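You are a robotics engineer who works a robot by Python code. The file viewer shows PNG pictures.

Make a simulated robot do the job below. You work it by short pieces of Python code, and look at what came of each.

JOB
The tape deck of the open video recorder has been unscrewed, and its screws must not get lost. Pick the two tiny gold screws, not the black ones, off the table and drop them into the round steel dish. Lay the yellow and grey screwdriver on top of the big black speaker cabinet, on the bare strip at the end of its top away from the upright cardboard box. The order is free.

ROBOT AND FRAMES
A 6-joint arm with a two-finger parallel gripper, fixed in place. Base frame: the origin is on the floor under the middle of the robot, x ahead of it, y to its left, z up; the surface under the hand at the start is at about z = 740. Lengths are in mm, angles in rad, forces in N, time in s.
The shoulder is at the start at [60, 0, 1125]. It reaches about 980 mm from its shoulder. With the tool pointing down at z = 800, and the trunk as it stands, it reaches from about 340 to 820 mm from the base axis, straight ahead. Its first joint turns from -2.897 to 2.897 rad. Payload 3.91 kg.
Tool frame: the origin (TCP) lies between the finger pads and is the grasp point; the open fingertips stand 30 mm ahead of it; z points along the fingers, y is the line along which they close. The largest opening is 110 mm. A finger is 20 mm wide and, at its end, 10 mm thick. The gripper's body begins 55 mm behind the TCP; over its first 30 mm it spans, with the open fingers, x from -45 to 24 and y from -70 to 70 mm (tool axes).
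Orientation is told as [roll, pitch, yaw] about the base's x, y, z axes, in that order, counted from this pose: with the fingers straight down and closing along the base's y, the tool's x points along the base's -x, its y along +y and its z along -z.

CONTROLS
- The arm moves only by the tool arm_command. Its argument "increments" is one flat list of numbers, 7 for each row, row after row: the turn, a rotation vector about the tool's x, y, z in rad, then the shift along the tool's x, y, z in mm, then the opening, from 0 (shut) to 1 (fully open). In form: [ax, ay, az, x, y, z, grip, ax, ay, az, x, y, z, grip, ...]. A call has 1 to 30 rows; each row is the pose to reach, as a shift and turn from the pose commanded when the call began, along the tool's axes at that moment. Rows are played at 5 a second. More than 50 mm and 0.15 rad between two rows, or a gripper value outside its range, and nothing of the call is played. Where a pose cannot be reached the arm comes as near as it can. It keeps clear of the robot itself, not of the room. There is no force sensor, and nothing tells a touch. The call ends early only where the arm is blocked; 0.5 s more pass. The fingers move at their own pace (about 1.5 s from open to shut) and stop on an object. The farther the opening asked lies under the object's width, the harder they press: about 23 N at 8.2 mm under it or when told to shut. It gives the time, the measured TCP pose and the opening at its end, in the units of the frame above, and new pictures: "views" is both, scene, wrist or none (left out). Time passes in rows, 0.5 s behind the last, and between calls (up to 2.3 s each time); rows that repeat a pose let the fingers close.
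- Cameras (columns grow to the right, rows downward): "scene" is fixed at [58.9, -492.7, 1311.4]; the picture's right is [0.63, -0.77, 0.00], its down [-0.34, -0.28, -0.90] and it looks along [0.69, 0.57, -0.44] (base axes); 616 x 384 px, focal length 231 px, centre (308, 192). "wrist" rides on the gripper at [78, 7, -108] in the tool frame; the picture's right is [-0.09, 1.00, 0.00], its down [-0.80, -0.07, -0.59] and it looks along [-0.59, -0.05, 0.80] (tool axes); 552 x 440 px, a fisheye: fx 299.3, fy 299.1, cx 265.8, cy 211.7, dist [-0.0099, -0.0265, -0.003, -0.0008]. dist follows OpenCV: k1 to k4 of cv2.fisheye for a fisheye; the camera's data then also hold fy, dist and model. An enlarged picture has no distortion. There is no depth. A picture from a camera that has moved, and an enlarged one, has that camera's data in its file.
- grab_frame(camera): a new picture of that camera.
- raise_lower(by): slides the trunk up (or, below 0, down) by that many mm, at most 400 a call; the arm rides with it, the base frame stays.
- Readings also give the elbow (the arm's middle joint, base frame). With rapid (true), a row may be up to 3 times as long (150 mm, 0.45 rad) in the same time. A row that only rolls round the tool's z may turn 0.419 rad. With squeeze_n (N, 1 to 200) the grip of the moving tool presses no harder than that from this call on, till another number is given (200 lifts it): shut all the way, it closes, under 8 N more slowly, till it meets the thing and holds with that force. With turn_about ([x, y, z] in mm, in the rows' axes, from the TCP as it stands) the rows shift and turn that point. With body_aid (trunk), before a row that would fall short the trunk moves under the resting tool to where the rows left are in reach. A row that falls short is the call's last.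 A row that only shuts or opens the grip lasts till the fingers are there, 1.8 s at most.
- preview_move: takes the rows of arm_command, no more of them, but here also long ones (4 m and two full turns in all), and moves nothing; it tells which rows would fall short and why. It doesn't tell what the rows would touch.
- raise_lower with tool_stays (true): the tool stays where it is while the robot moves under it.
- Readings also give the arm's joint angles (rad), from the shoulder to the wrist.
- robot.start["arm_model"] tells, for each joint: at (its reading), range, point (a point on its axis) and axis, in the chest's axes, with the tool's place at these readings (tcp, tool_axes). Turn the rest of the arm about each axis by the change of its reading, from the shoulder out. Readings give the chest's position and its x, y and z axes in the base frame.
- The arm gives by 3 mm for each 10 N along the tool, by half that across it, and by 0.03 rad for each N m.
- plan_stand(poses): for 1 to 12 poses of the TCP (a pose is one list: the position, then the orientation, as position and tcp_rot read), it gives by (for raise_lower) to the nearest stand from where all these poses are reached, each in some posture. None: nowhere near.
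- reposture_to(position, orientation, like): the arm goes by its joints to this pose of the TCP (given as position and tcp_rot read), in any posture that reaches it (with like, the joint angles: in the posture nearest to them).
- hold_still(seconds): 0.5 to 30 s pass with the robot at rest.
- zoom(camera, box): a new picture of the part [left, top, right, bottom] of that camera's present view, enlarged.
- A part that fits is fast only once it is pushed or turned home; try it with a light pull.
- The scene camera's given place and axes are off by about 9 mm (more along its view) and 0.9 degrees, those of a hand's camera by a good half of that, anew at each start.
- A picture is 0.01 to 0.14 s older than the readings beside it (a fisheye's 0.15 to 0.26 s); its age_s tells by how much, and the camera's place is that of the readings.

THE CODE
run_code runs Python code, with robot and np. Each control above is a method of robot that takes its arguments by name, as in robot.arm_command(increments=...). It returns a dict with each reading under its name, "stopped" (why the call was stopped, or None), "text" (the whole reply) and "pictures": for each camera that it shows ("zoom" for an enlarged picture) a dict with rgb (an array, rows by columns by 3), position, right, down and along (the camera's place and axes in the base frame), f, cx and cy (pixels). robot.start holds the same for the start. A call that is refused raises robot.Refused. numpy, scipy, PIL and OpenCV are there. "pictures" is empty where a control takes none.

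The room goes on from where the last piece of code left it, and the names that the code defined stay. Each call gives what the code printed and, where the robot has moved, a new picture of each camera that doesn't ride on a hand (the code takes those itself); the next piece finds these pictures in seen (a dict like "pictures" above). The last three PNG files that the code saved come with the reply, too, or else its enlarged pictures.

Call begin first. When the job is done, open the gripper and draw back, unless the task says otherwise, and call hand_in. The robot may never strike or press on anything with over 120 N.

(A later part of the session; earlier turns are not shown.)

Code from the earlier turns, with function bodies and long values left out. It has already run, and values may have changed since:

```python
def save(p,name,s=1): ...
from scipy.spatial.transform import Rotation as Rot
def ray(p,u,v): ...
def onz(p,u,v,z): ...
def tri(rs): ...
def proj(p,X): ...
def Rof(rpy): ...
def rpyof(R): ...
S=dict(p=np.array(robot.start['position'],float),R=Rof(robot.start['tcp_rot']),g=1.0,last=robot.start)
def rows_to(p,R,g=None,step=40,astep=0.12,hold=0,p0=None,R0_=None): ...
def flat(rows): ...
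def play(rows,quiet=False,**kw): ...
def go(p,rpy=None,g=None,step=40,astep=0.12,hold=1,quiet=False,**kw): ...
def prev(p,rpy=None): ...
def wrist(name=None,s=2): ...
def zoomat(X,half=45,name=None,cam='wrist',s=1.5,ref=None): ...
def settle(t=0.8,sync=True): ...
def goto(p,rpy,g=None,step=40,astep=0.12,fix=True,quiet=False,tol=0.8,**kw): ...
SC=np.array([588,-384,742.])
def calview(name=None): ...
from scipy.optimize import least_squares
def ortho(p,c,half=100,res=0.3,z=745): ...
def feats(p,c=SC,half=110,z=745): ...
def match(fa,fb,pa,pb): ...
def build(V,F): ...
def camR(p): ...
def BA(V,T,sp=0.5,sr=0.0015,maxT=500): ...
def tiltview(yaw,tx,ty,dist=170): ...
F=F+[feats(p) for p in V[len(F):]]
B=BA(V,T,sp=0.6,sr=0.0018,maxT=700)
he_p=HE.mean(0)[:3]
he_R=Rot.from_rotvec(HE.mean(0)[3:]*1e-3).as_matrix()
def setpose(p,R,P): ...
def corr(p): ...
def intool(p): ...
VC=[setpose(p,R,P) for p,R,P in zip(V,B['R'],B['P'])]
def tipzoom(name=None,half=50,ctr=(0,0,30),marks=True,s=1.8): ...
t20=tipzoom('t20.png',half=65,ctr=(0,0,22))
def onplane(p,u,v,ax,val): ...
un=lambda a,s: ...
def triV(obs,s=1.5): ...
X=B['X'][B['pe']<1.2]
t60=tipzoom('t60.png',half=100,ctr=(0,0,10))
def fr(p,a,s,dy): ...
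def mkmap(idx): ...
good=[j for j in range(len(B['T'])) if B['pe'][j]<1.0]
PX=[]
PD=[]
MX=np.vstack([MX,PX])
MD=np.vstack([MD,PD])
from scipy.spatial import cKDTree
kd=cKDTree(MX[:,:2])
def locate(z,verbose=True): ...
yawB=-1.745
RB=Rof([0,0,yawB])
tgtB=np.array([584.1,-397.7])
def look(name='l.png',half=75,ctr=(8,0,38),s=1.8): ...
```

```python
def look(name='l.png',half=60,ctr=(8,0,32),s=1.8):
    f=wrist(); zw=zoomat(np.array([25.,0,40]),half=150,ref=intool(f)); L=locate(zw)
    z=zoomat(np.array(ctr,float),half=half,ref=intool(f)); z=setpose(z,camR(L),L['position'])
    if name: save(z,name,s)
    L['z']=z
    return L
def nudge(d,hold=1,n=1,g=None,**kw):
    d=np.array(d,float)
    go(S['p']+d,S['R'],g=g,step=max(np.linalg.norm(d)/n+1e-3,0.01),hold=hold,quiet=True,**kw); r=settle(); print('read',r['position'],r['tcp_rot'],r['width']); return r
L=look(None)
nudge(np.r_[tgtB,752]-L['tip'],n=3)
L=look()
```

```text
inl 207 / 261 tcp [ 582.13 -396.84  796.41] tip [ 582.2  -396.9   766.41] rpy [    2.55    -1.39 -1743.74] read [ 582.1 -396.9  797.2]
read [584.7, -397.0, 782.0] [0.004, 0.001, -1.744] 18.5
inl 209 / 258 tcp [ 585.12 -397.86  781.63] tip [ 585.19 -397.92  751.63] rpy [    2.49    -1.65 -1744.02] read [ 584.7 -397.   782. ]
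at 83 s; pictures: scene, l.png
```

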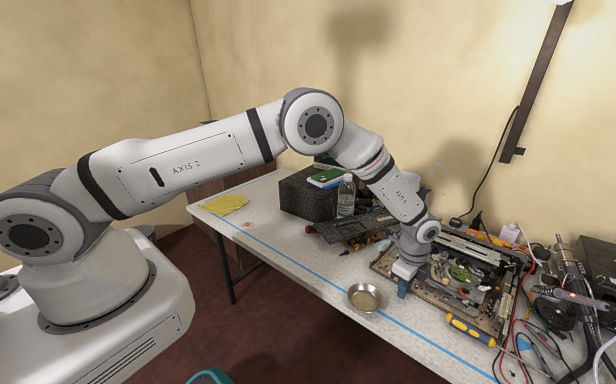

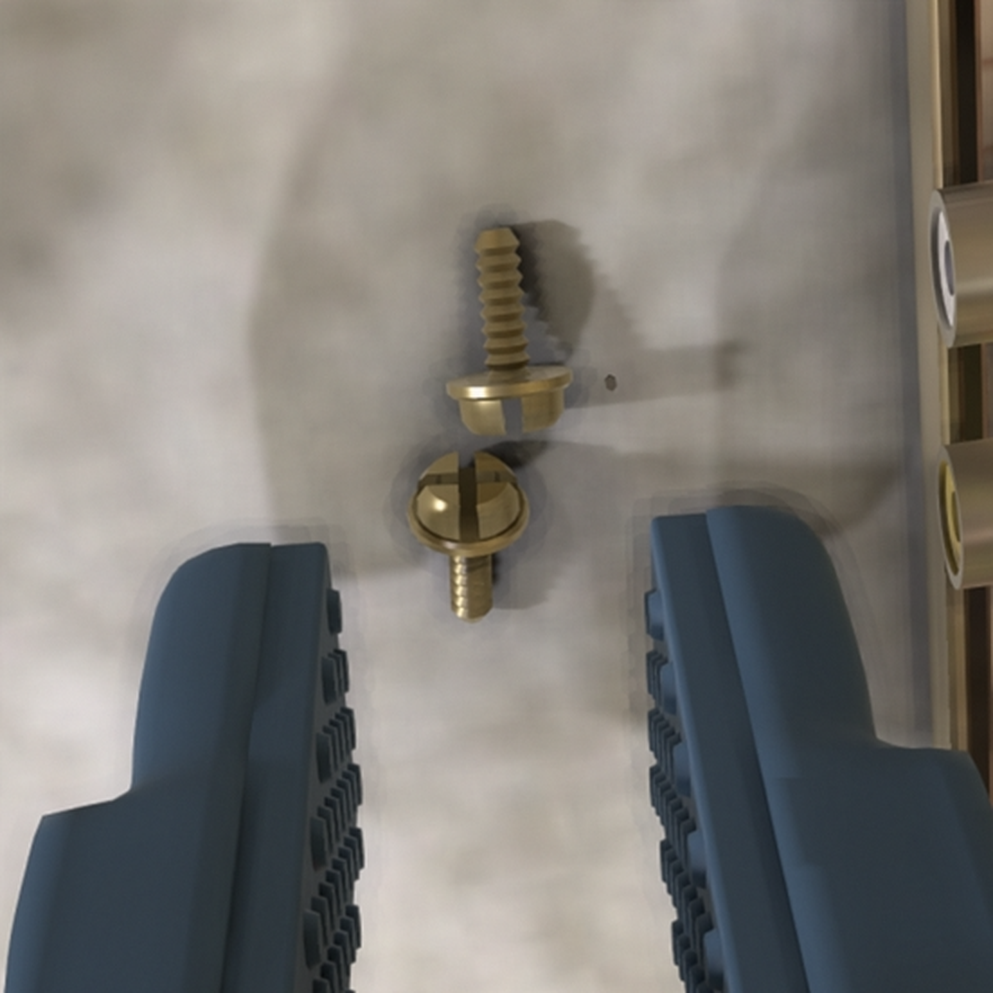

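```python
zz=L['z']
for n,a,h in [('B flangeL',(408,510),744.1),('B flangeR',(529,508),744.1),('B tip',(472,620),742),('A flangeL',(447,388),744.1),('A flangeR',(572,375),744.1),('A tip',(495,228),742),('A headface',(514,430),744.5),('B headface',(467,478),744.9)]:
    print(n,onz(zz,*un(a,1.8),h))
nudge(np.r_[tgtB,743.3]-L['tip'],n=3)
L=look()
```

```text
B flangeL [ 581.3  -390.14  744.1 ]
B flangeR [ 589.08 -392.05  744.1 ]
B tip [ 583.17 -400.35  742.  ]
A flangeL [ 585.91 -382.5   744.1 ]
A flangeR [ 593.84 -383.69  744.1 ]
A tip [ 591.21 -373.92  742.  ]
A headface [ 589.42 -386.23  744.5 ]
B headface [ 585.71 -388.53  744.9 ]
read [584.8, -396.5, 773.5] [0.004, 0.001, -1.744] 18.5
inl 202 / 235 tcp [ 584.47 -397.33  772.53] tip [ 584.55 -397.4   742.53] rpy [    2.86    -1.72 -1744.03] read [ 584.8 -396.5  773.5]
at 85 s; pictures: scene, l.png
```

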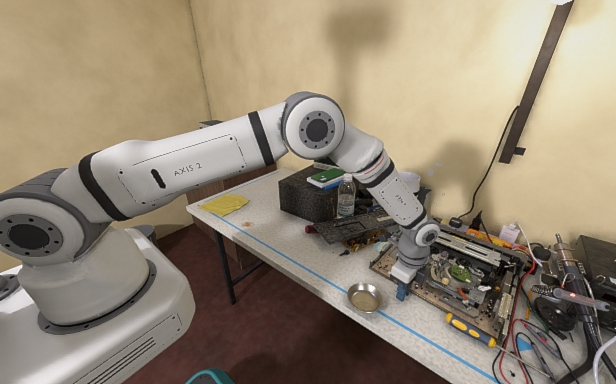

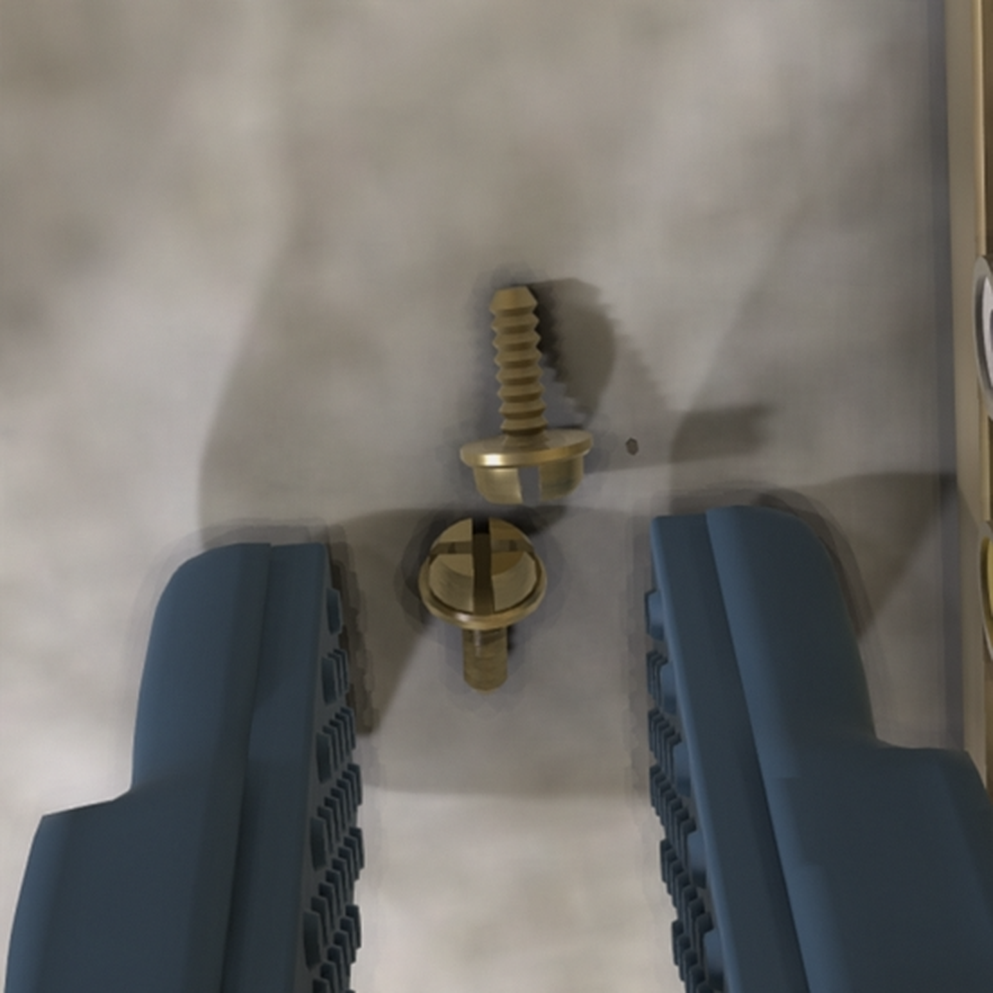

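```python
nudge([-0.3,0,-1.4])
L=look()
```

```text
read [582.4, -398.2, 771.9] [0.004, 0.001, -1.744] 18.5
inl 162 / 191 tcp [ 583.06 -398.66  771.23] tip [ 583.15 -398.72  741.23] rpy [    3.1     -1.5  -1743.92] read [ 582.4 -398.2  771.9]
at 86 s; pictures: scene, l.png
```

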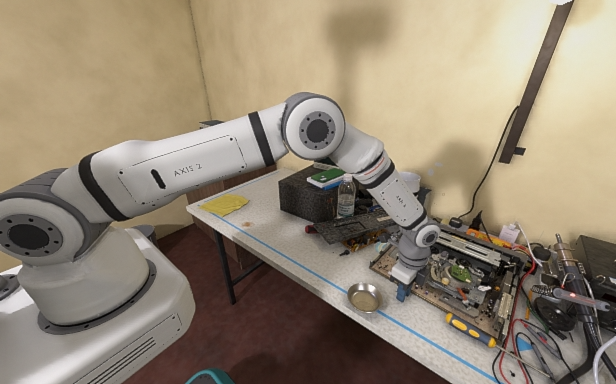

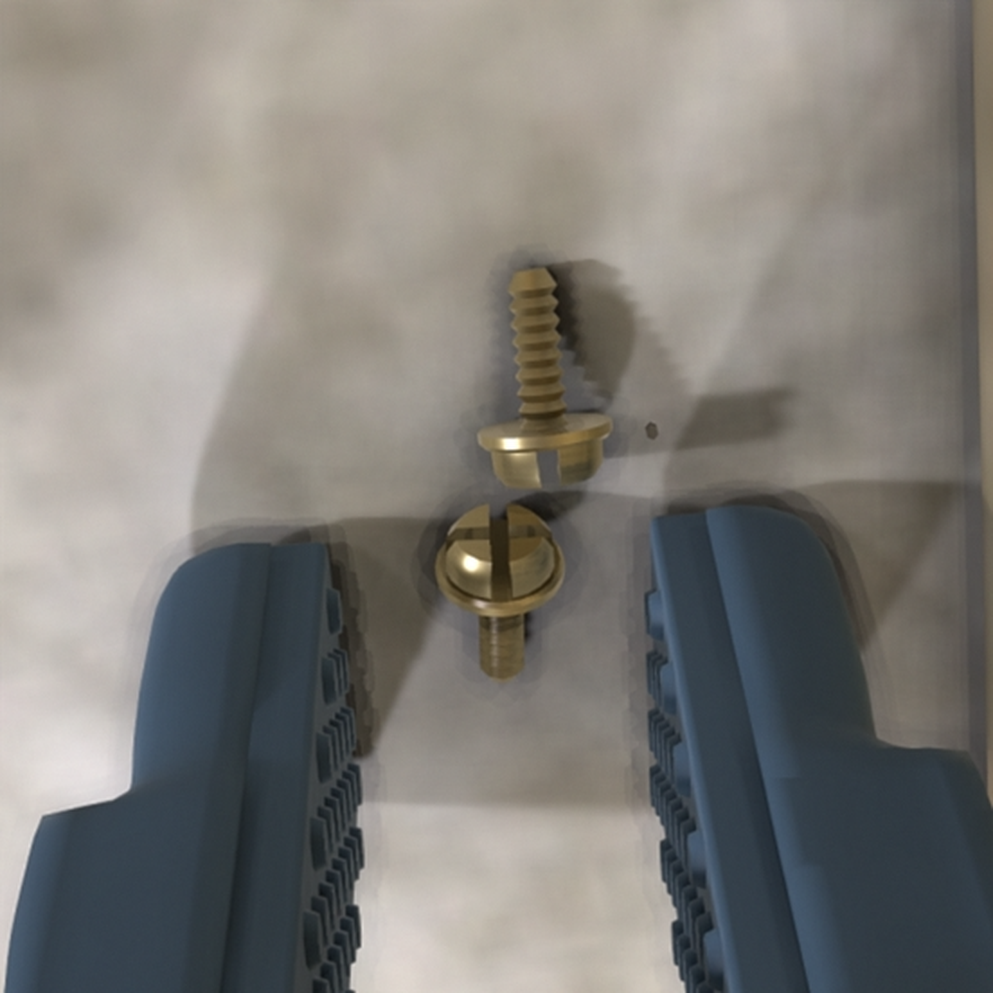

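```python
def servo(tgt,L,n=5,tolxy=0.7,tolz=0.45,gain=0.7):
    tgt=np.array(tgt,float)
    for i in range(n):
        e=tgt-L['tip']
        if np.linalg.norm(e[:2])<tolxy and abs(e[2])<tolz: break
        nudge(e*gain); L=look()
    return L
L=servo([584.2,-397.3,741.2],L)
```

```text
read [583.6, -397.2, 772.7] [0.004, 0.001, -1.744] 18.5
inl 158 / 191 tcp [ 583.35 -397.29  771.  ] tip [ 583.43 -397.34  741.  ] rpy [    3.06    -1.24 -1743.93] read [ 583.6 -397.2  772.7]
read [583.5, -395.8, 772.3] [0.004, 0.001, -1.744] 18.5
inl 171 / 202 tcp [ 584.04 -397.07  770.6 ] tip [ 584.13 -397.14  740.6 ] rpy [    3.33    -1.92 -1743.77] read [ 583.5 -395.8  772.3]
read [583.5, -395.8, 772.3] [0.004, 0.001, -1.744] 18.5
inl 172 / 214 tcp [ 584.05 -397.05  770.63] tip [ 584.13 -397.14  740.63] rpy [    3.09    -2.27 -1743.92] read [ 583.5 -395.8  772.3]
read [585.6, -396.5, 771.7] [0.004, 0.001, -1.744] 18.5
inl 163 / 201 tcp [ 584.84 -397.86  770.36] tip [ 584.91 -397.93  740.36] rpy [    2.76    -1.85 -1743.95] read [ 585.6 -396.5  771.7]
read [584.9, -396.0, 772.2] [0.004, 0.001, -1.744] 18.5
inl 177 / 211 tcp [ 584.35 -397.12  771.11] tip [ 584.43 -397.19  741.11] rpy [    3.08    -1.55 -1744.01] read [ 584.9 -396.   772.2]
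at 93 s; pictures: scene, l.png
```

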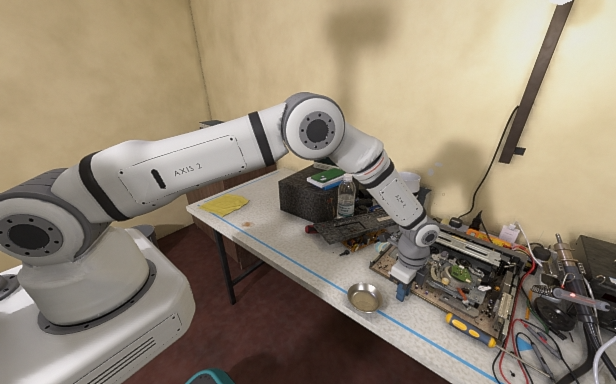

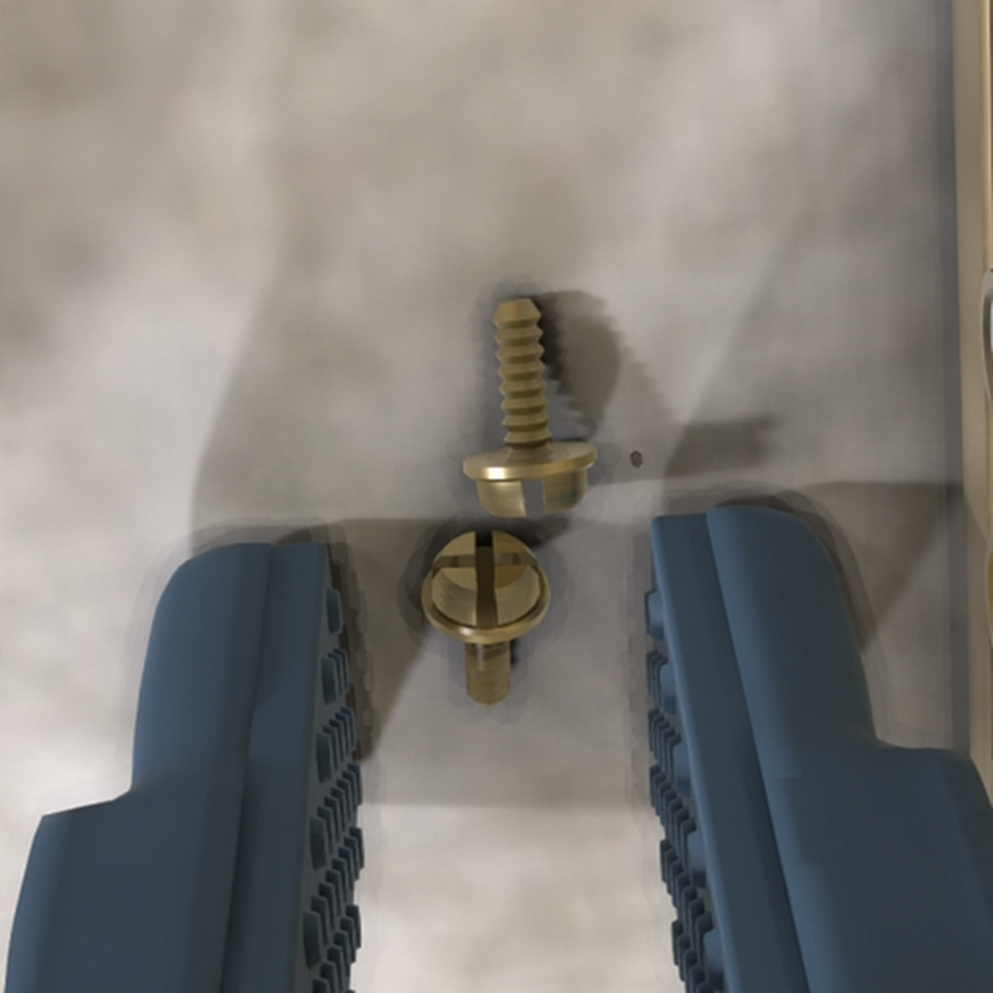

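```python
def grip(g,n=6,**kw):
    r=robot.arm_command(increments=[0,0,0,0,0,0,float(g)]*n,**kw); S['g']=g; S['last']=r
    if r['stopped']: print(r['text'])
    r=settle(); print('read',r['position'],r['tcp_rot'],'width',r['width']); return r
grip(0,n=8,squeeze_n=6)
L=look()
```

```text
read [584.5, -395.9, 772.7] [0.002, 0.001, -1.744] width 7.2
inl 158 / 198 tcp [ 584.86 -397.2   771.93] tip [ 584.92 -397.28  741.93] rpy [    2.55    -2.07 -1743.73] read [ 584.5 -395.9  772.7]
at 96 s; pictures: scene, l.png
```

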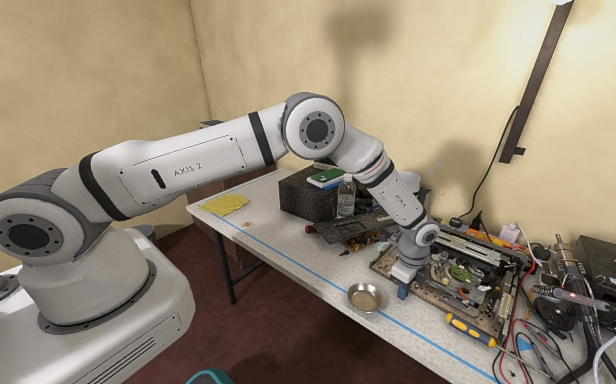

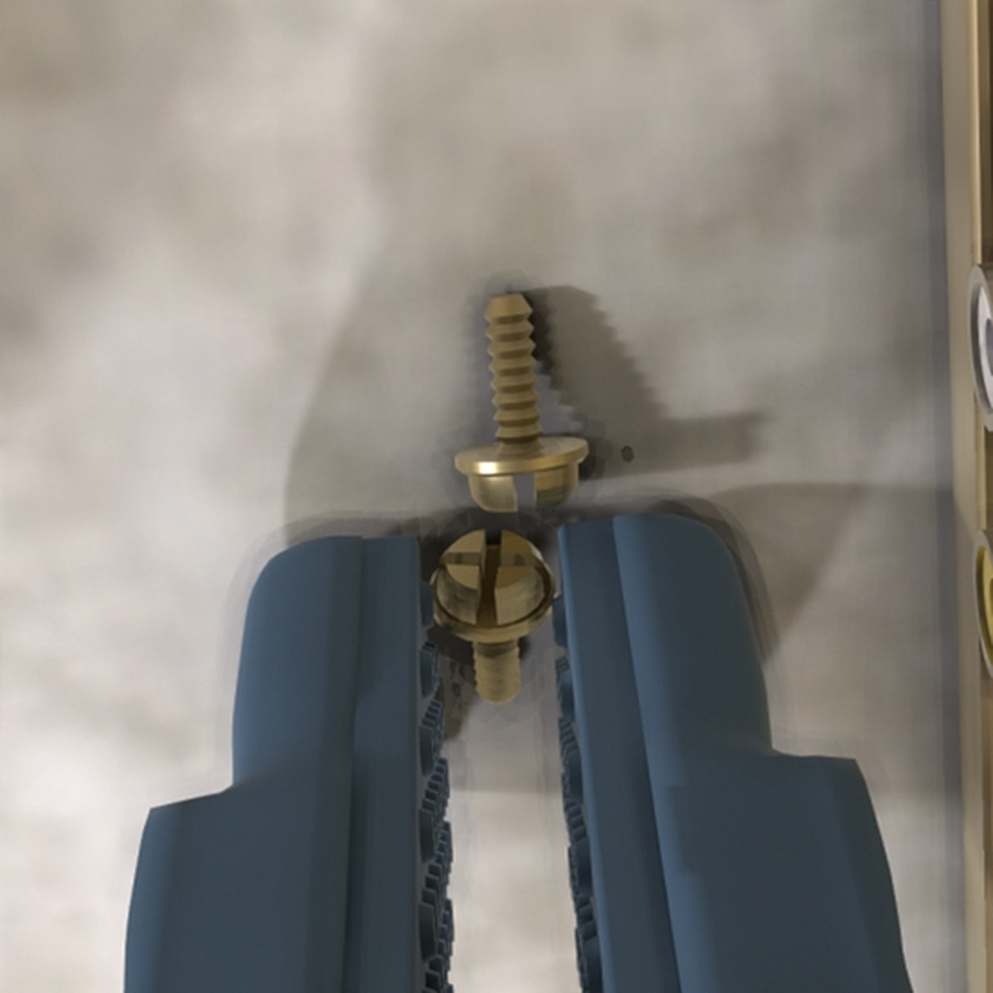

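```python
nudge([0,-0.5,12],n=4)
L=look()
rim={16:[(447,105),(470,215),(540,300),(655,346),(760,325),(452,10)],15:[(508,75),(525,190),(580,270),(650,298),(740,268),(800,185)],14:[(513,200),(540,315),(620,378),(700,395),(790,380),(560,50)],8:[(247,250),(215,110),(130,20),(215,375),(130,445),(40,461)],4:[(614,660),(660,568),(780,526),(660,755),(770,790)]}
def rres(x): return [np.linalg.norm(onz(VC[i],*un(a,1.5),x[2])[:2]-x[:2])-x[3] for i,l in rim.items() for a in l]
o=least_squares(rres,[505,-310,760,50],loss='soft_l1'); print(o.x,np.array(rres(o.x))); DISH=o.x
```

```text
read [585.7, -395.6, 785.1] [0.002, 0.001, -1.744] 7.2
inl 207 / 265 tcp [ 584.84 -396.62  784.72] tip [ 584.9  -396.68  754.72] rpy [    2.07    -1.57 -1743.74] read [ 585.7 -395.6  785.1]
[ 502.29 -317.61  759.79   48.58] [ 0.17  0.47 -1.29 -0.41  1.08  0.42 -0.16  0.15 -0.56 -0.57  0.69 -0.72 -0.25 -0.03 -0.75  0.09  0.84 -0.46 -0.13  1.04  0.97  0.98  0.41  0.29
 -0.8   0.53 -0.2  -2.1  -0.39]
at 98 s; pictures: scene, l.png
```

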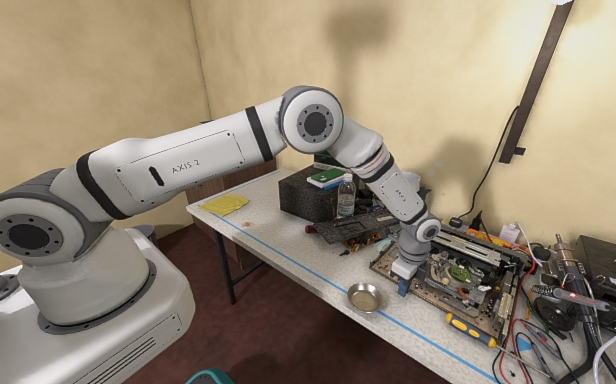

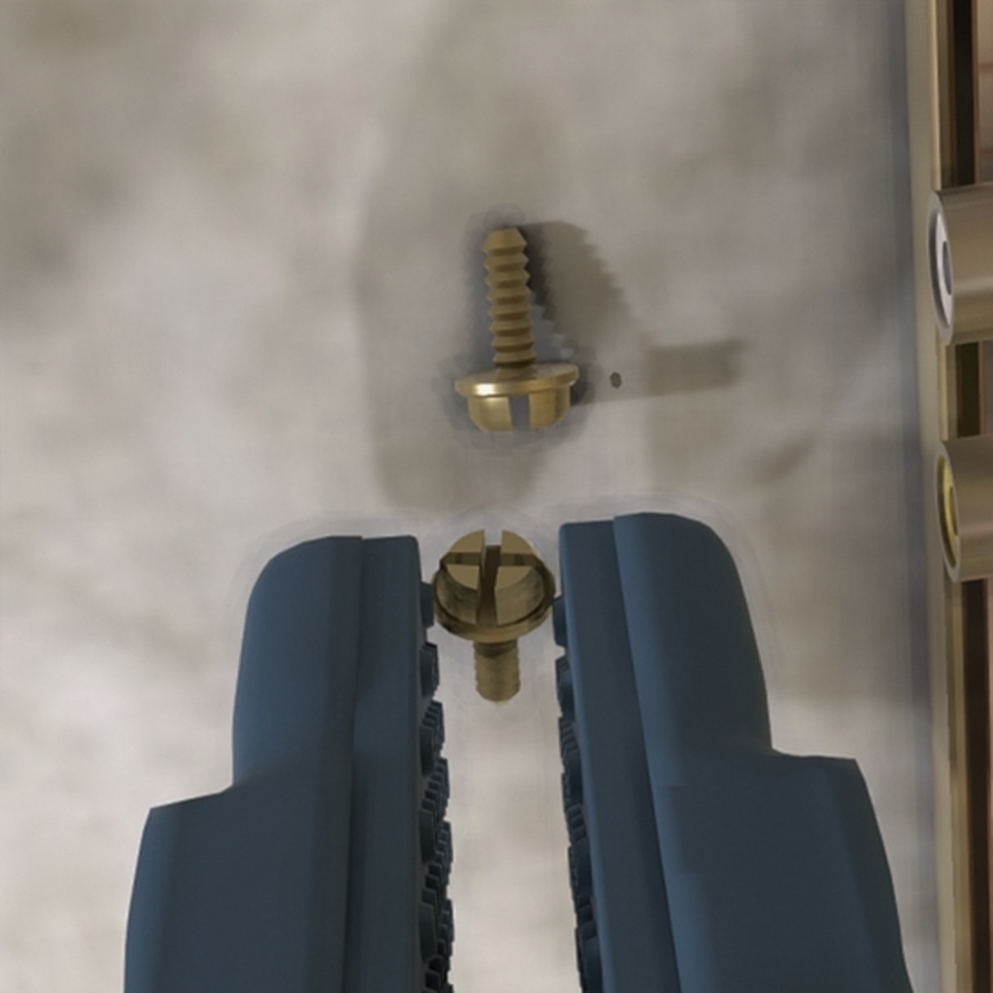

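```python
go([583,-396,812],RB,step=10,hold=0,quiet=True)
goto([502,-329,812],RB,step=14,fix=False)
goto([502,-329,780],RB,step=8,fix=False)
f=wrist('w.png'); z=zoomat(np.array([8.,0,35]),half=130,ref=intool(f),name='l.png',s=1.8)
```

```text
at [501.1, -330.4, 810.7] [0.002, 0.001, -1.744] w 7.2 q [0.644, 0.948, 0.0, 1.716, 0.0, 0.475, 1.1]
at [500.7, -327.3, 780.4] [0.002, 0.0, -1.754] w 7.2 q [0.639, 1.011, 0.0, 1.696, 0.0, 0.433, 1.114]
at 104 s; pictures: scene, w.png, l.png
```

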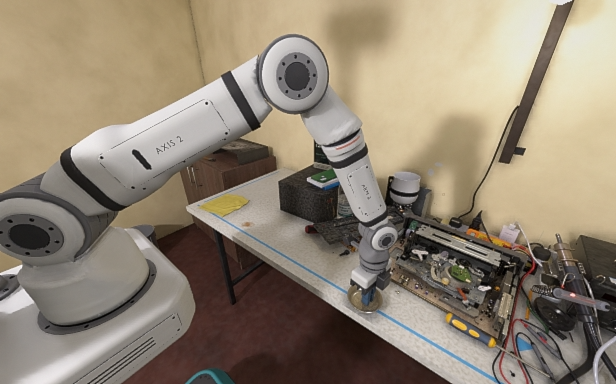

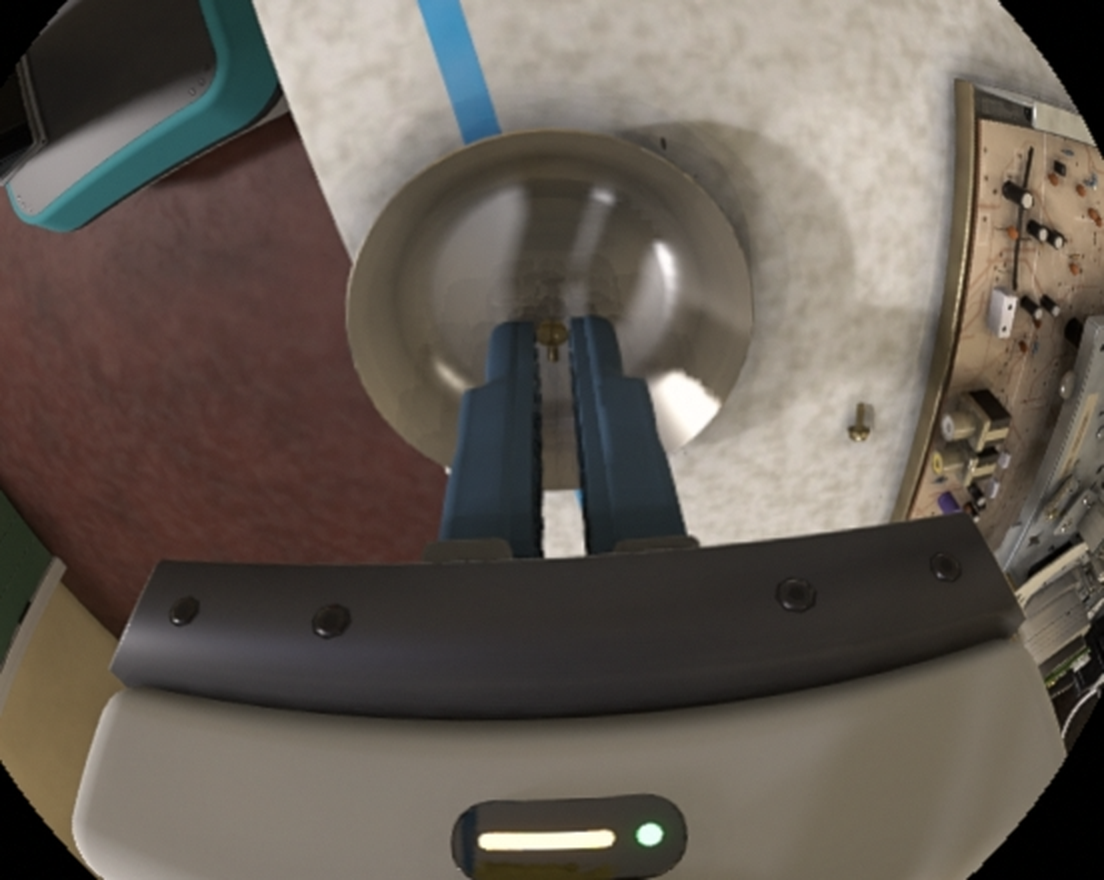

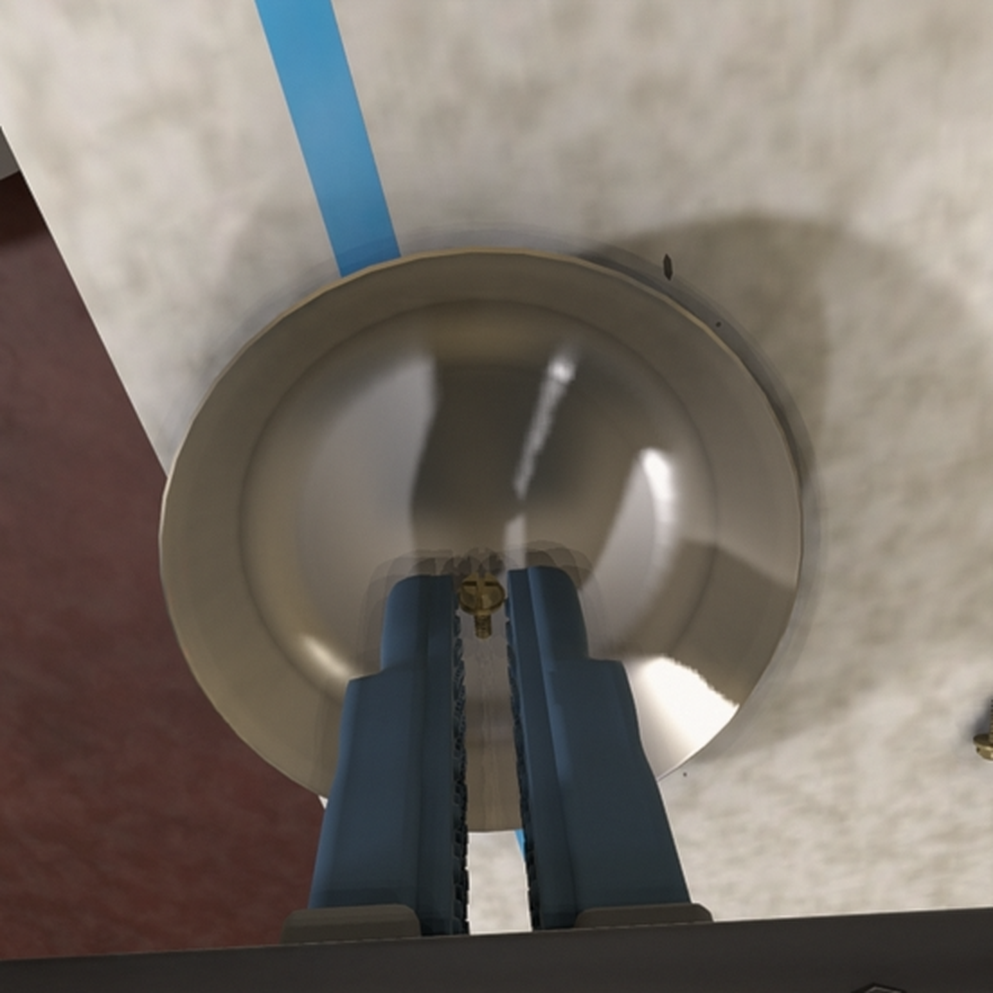

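```python
nudge([0,0,-3])
grip(18/110,n=6)
goto([502,-329,825],RB,step=12,fix=False)
f=wrist(); z=zoomat(np.array([502,-318,745.]),half=90,ref=corr(f),name='l.png',s=1.8)
```

```text
read [502.3, -328.2, 778.7] [0.002, 0.0, -1.754] 7.2
read [502.4, -328.3, 778.4] [0.002, 0.0, -1.754] width 18.3
at [499.3, -330.7, 824.6] [0.0, 0.0, -1.742] w 18.3 q [0.644, 0.92, 0.0, 1.73, 0.0, 0.49, 1.1]
at 110 s; pictures: scene, l.png
```

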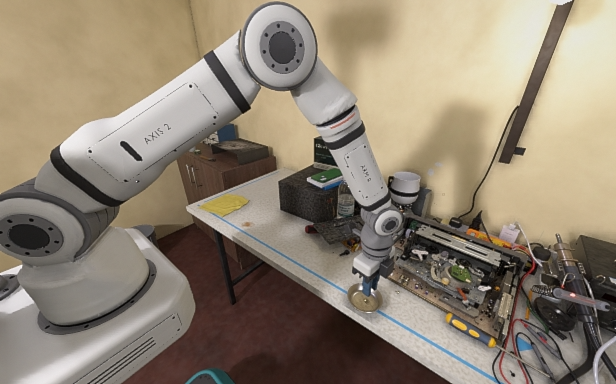

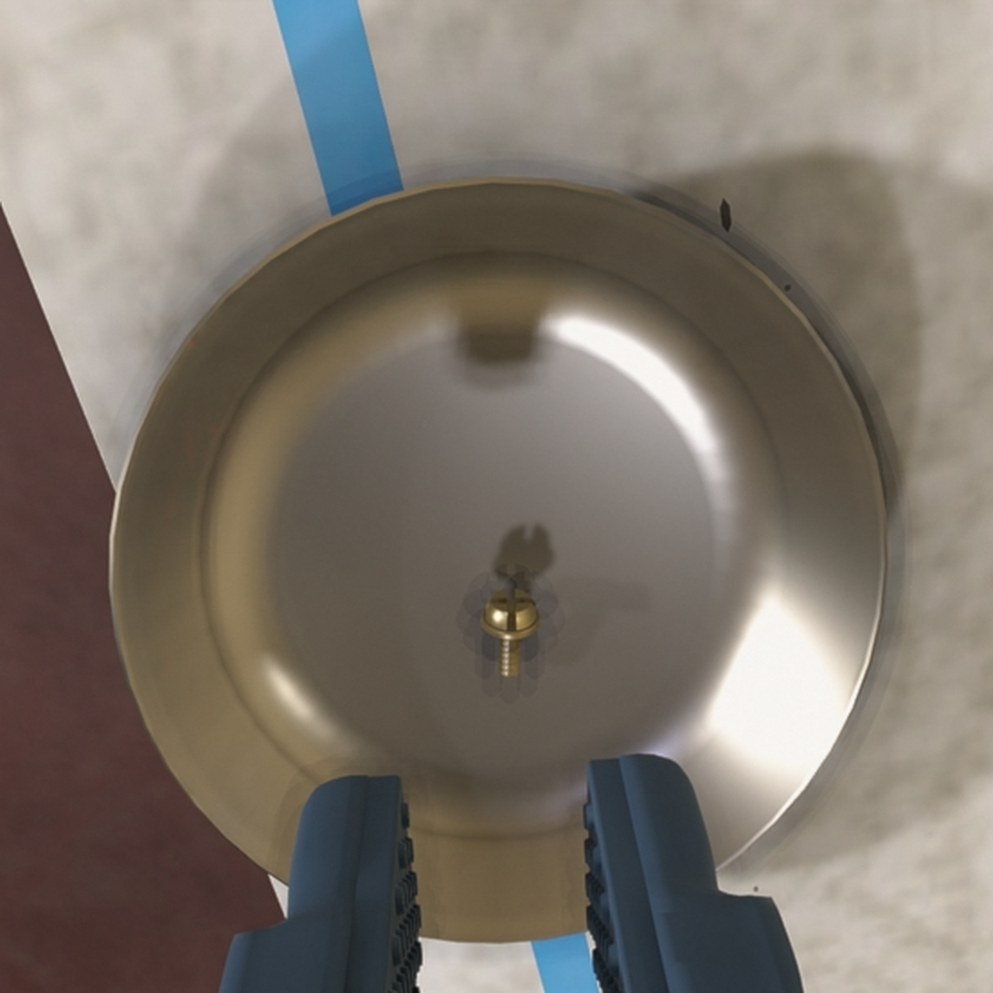

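```python
RA=Rof([0,0,-1.70]); tgtA=np.array([590.0,-382.3])
goto([588,-382.3,825],RA,step=20,fix=False,g=14/110)
goto([589,-382.3,800],RA,step=10,fix=False)
L=look(None)
nudge(np.r_[tgtA,753]-L['tip'],n=3)
L=look()
```

```text
at [592.0, -380.2, 826.9] [-0.004, -0.001, -1.701] w 18.4 q [0.62, 1.091, 0.0, 1.299, -0.003, 0.754, 1.084]
at [586.1, -381.3, 798.0] [0.003, 0.001, -1.697] w 14.5 q [0.628, 1.138, 0.0, 1.288, 0.002, 0.712, 1.066]
inl 219 / 257 tcp [ 586.73 -383.08  797.8 ] tip [ 586.83 -383.14  767.8 ] rpy [    3.41    -1.46 -1695.39] read [ 586.1 -381.3  798. ]
read [589.0, -381.7, 783.2] [0.003, 0.001, -1.697] 14.5
inl 194 / 243 tcp [ 589.8  -382.04  782.58] tip [ 589.87 -382.11  752.58] rpy [    2.87    -2.07 -1695.56] read [ 589.  -381.7  783.2]
at 116 s; pictures: scene, l.png
```

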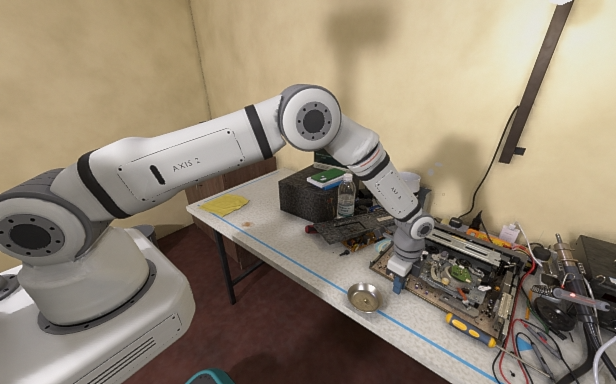

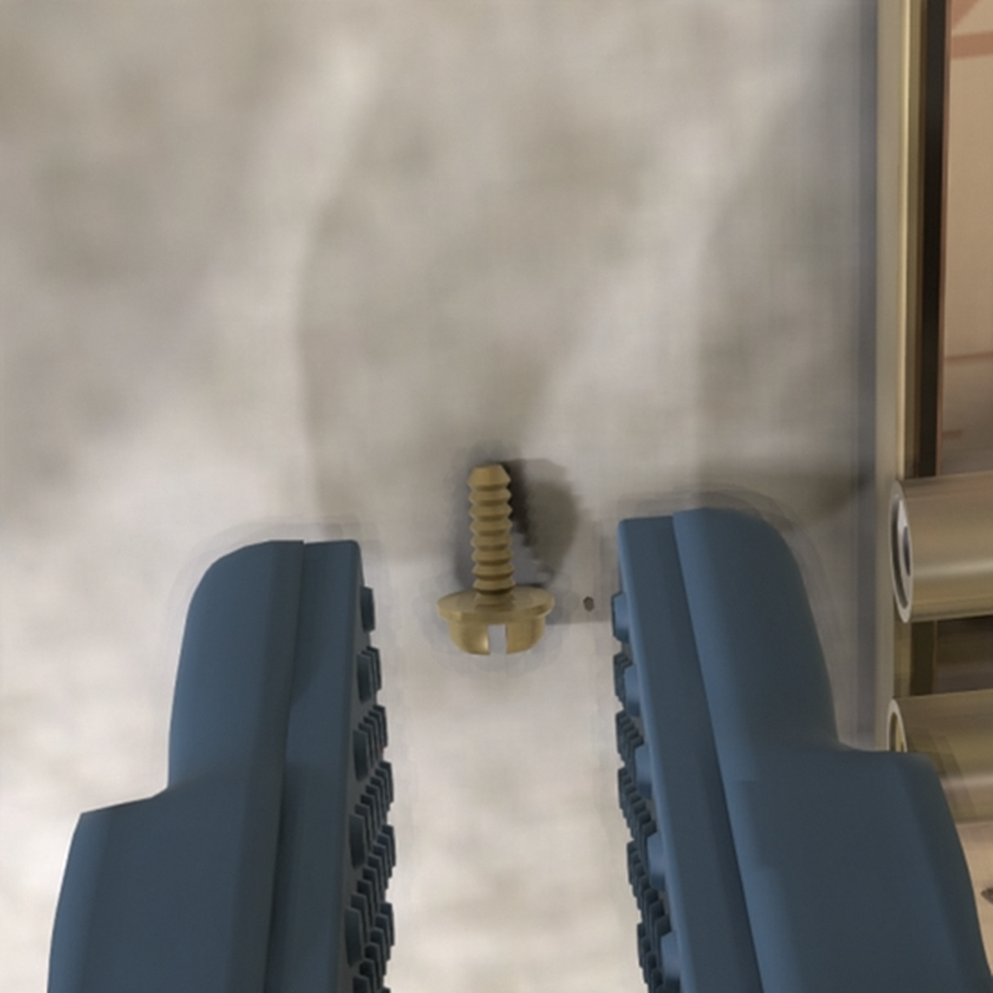

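```python
nudge(np.r_[tgtA,742.3]-L['tip'],n=4)
L=look()
L=servo(np.r_[tgtA,741.1],L,tolxy=1.3,tolz=0.5)
```

```text
read [590.1, -382.1, 772.7] [0.003, 0.001, -1.697] 14.5
inl 190 / 226 tcp [ 589.97 -382.34  771.92] tip [ 590.06 -382.41  741.92] rpy [    3.21    -2.06 -1695.3 ] read [ 590.1 -382.1  772.7]
read [590.3, -382.2, 772.1] [0.003, 0.001, -1.697] 14.5
inl 177 / 222 tcp [ 590.24 -382.4   771.28] tip [ 590.33 -382.48  741.28] rpy [    3.2     -2.29 -1695.45] read [ 590.3 -382.2  772.1]
at 120 s; pictures: scene, l.png
```

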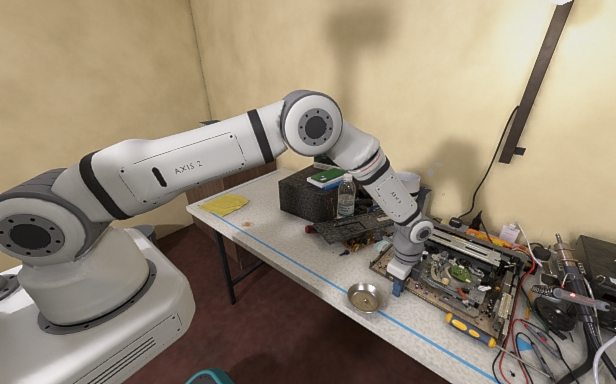

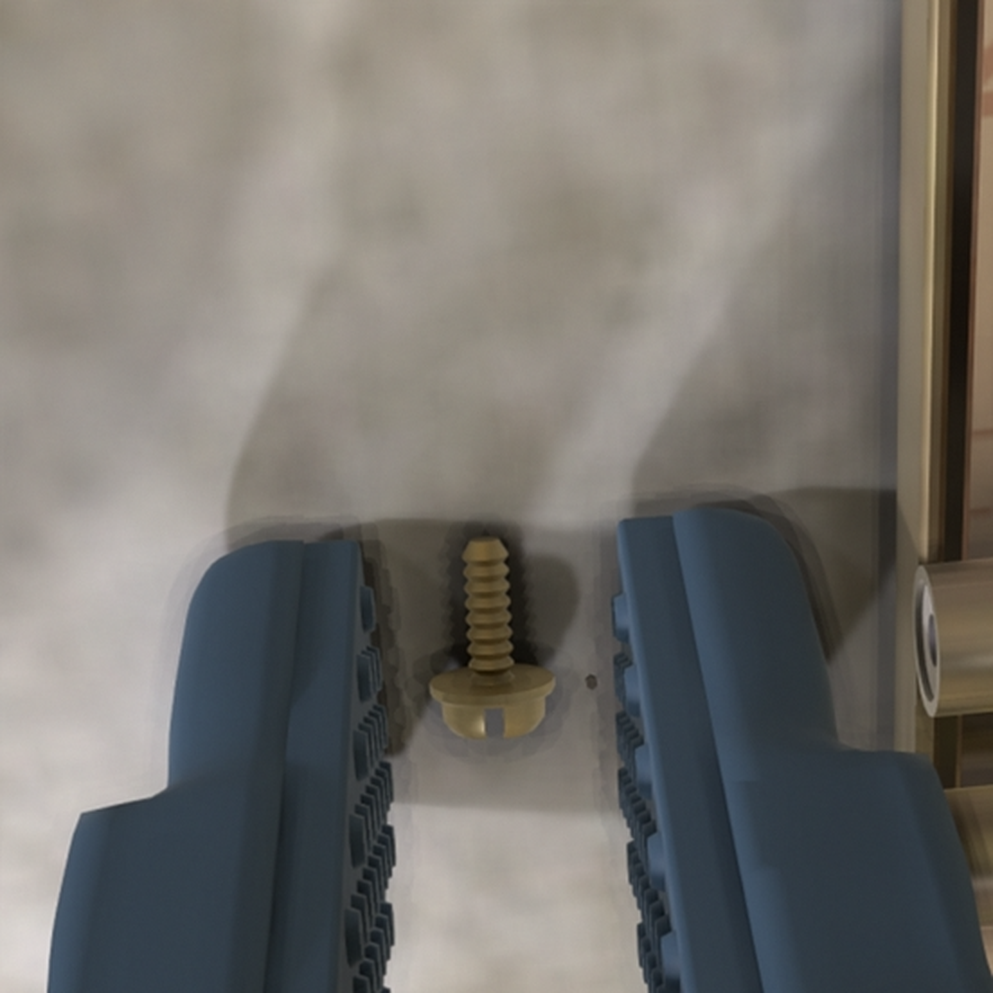

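```python
grip(0,n=8,squeeze_n=6)
L=look('l0.png')
nudge([-0.5,0,12],n=4)
L=look()
```

```text
read [589.7, -382.6, 771.9] [0.002, 0.001, -1.697] width 6.6
inl 167 / 210 tcp [ 590.54 -382.43  771.07] tip [ 590.6  -382.48  741.07] rpy [    2.18    -1.64 -1695.4 ] read [ 589.7 -382.6  771.9]
read [590.8, -381.7, 784.1] [0.002, 0.001, -1.697] 7.4
inl 223 / 279 tcp [ 590.32 -382.74  783.16] tip [ 590.37 -382.8   753.16] rpy [    1.91    -1.67 -1695.52] read [ 590.8 -381.7  784.1]
at 125 s; pictures: scene, l0.png, l.png
```

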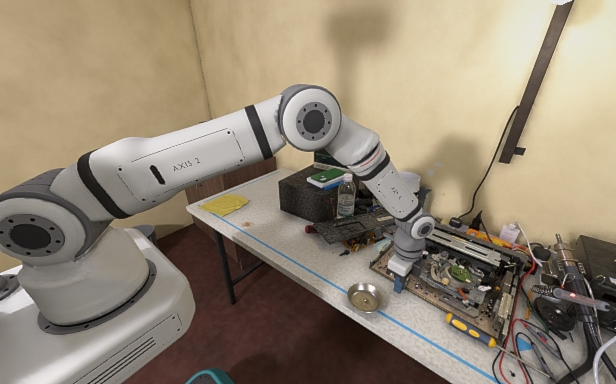

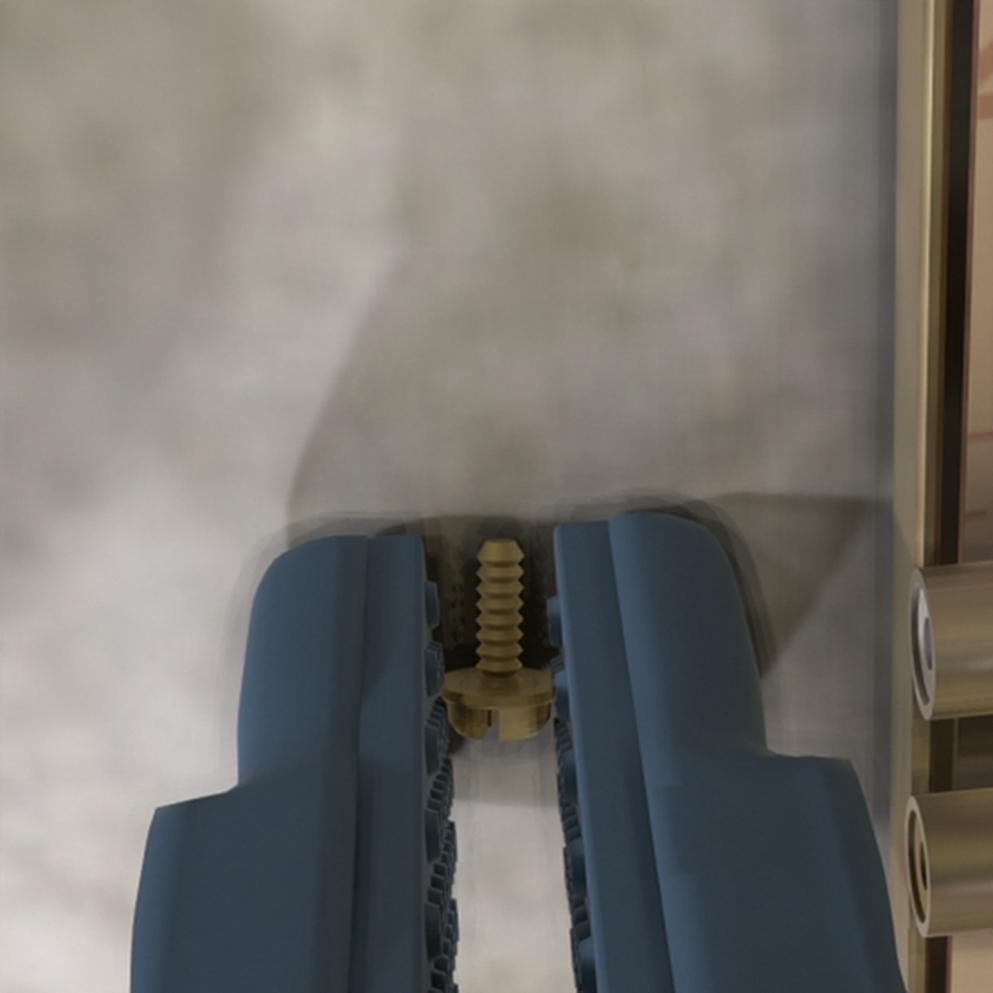

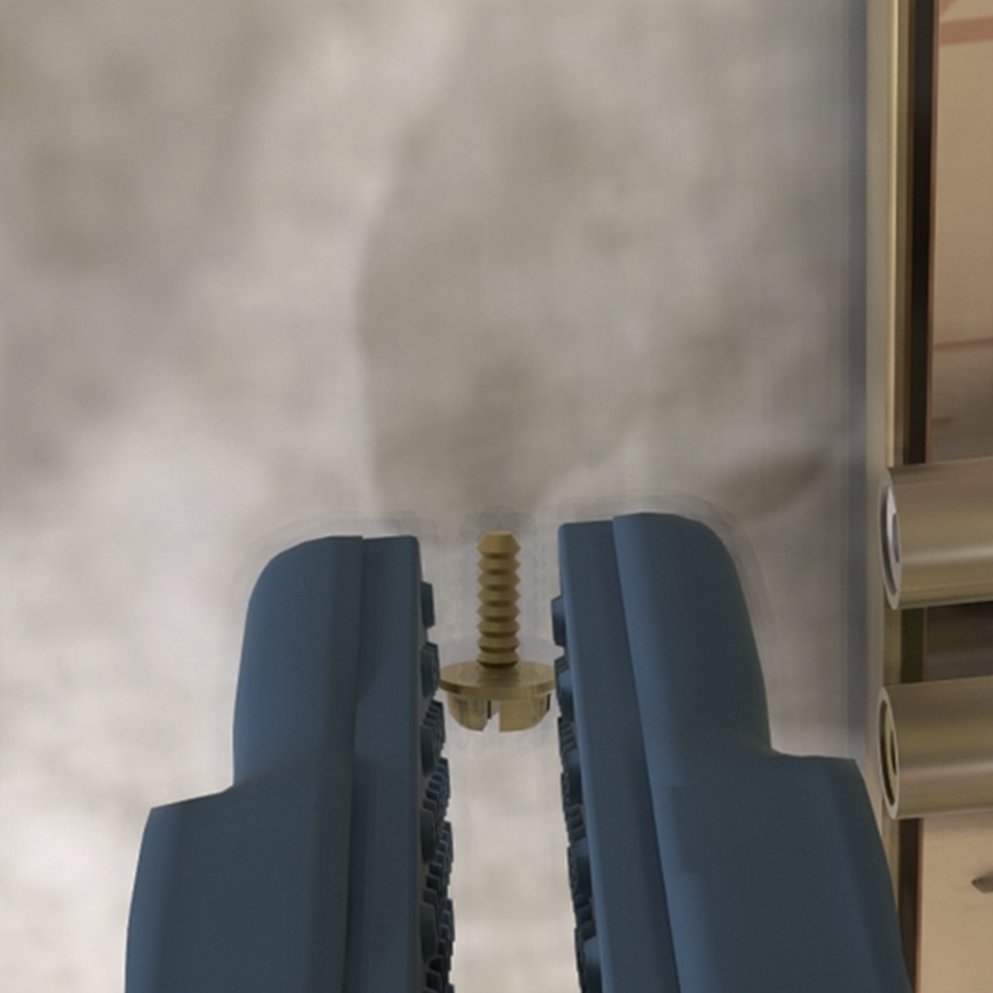

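```python
goto([586,-382,808],RA,step=8,fix=False)
assert S['last']['width']>6
goto([503,-308,808],RA,step=14,fix=False)
goto([503,-308,780],RA,step=8,fix=False)
f=wrist(); z=zoomat(np.array([0.,0,35]),half=110,ref=intool(f),name='l.png',s=1.8)
```

```text
at [586.4, -382.4, 807.8] [0.002, 0.001, -1.697] w 7.4 q [0.628, 1.119, 0.0, 1.302, 0.0, 0.719, 1.066]
at [501.6, -306.7, 806.8] [-0.003, 0.004, -1.703] w 7.4 q [0.609, 0.939, 0.0, 1.756, 0.005, 0.45, 1.089]
at [504.5, -309.8, 782.3] [0.004, -0.001, -1.704] w 7.4 q [0.609, 0.998, 0.0, 1.73, 0.0, 0.41, 1.094]
at 132 s; pictures: scene, l.png
```

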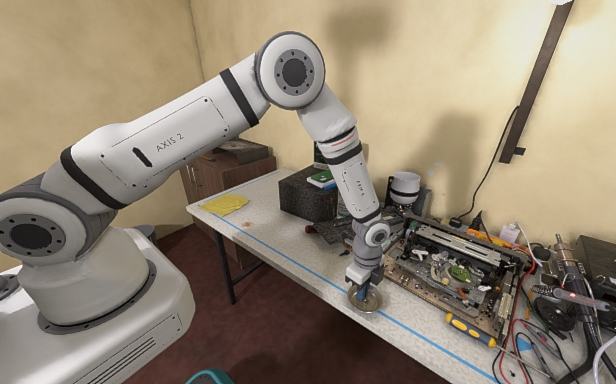

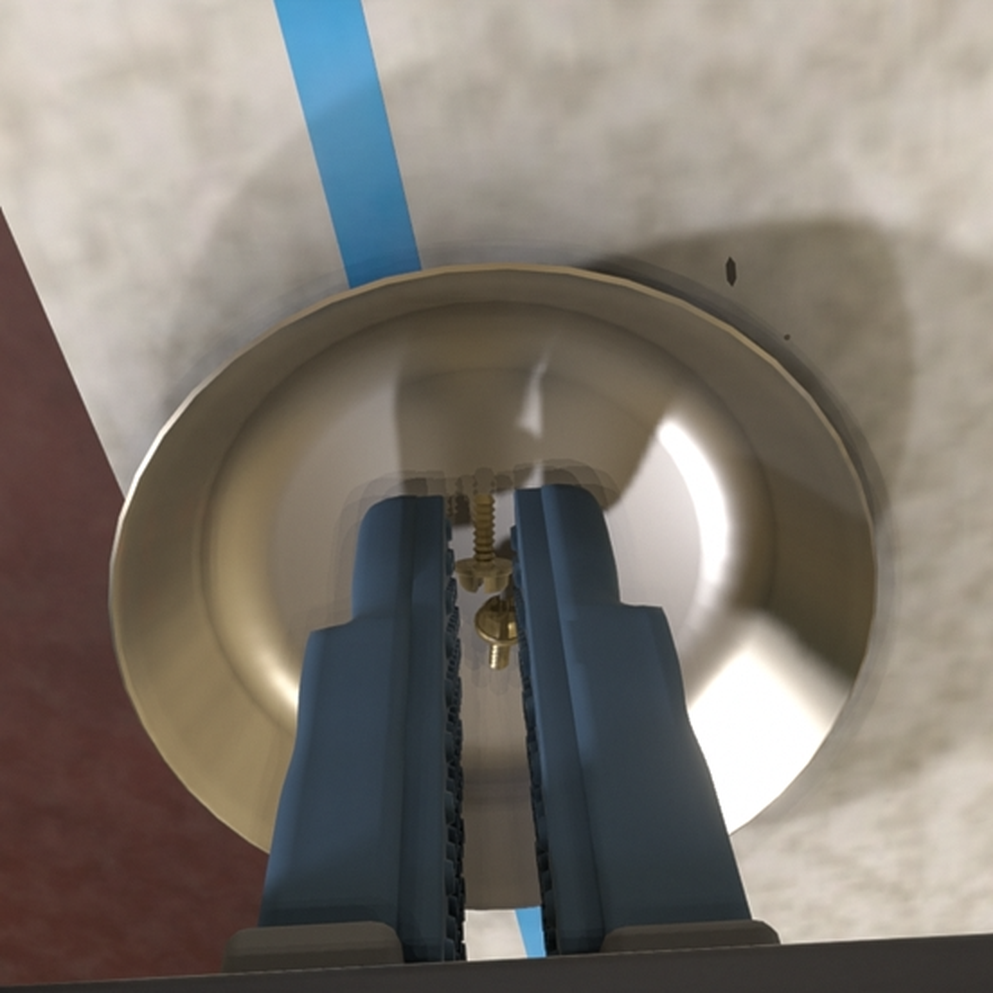

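```python
nudge([-1,4,-4])
grip(18/110,n=6)
goto([503,-325,840],RA,step=12,fix=False)
f=wrist(); z=zoomat(np.array([502,-318,745.]),half=80,ref=corr(f),name='l.png',s=1.8)
```

```text
read [502.9, -305.9, 777.5] [0.004, -0.001, -1.704] 7.4
read [503.1, -304.8, 776.2] [-0.006, -0.009, -1.703] width 18.2
at [502.5, -325.3, 840.3] [0.007, 0.005, -1.695] w 18.2 q [0.639, 0.883, 0.0, 1.742, 0.017, 0.51, 1.042]
at 139 s; pictures: scene, l.png
```

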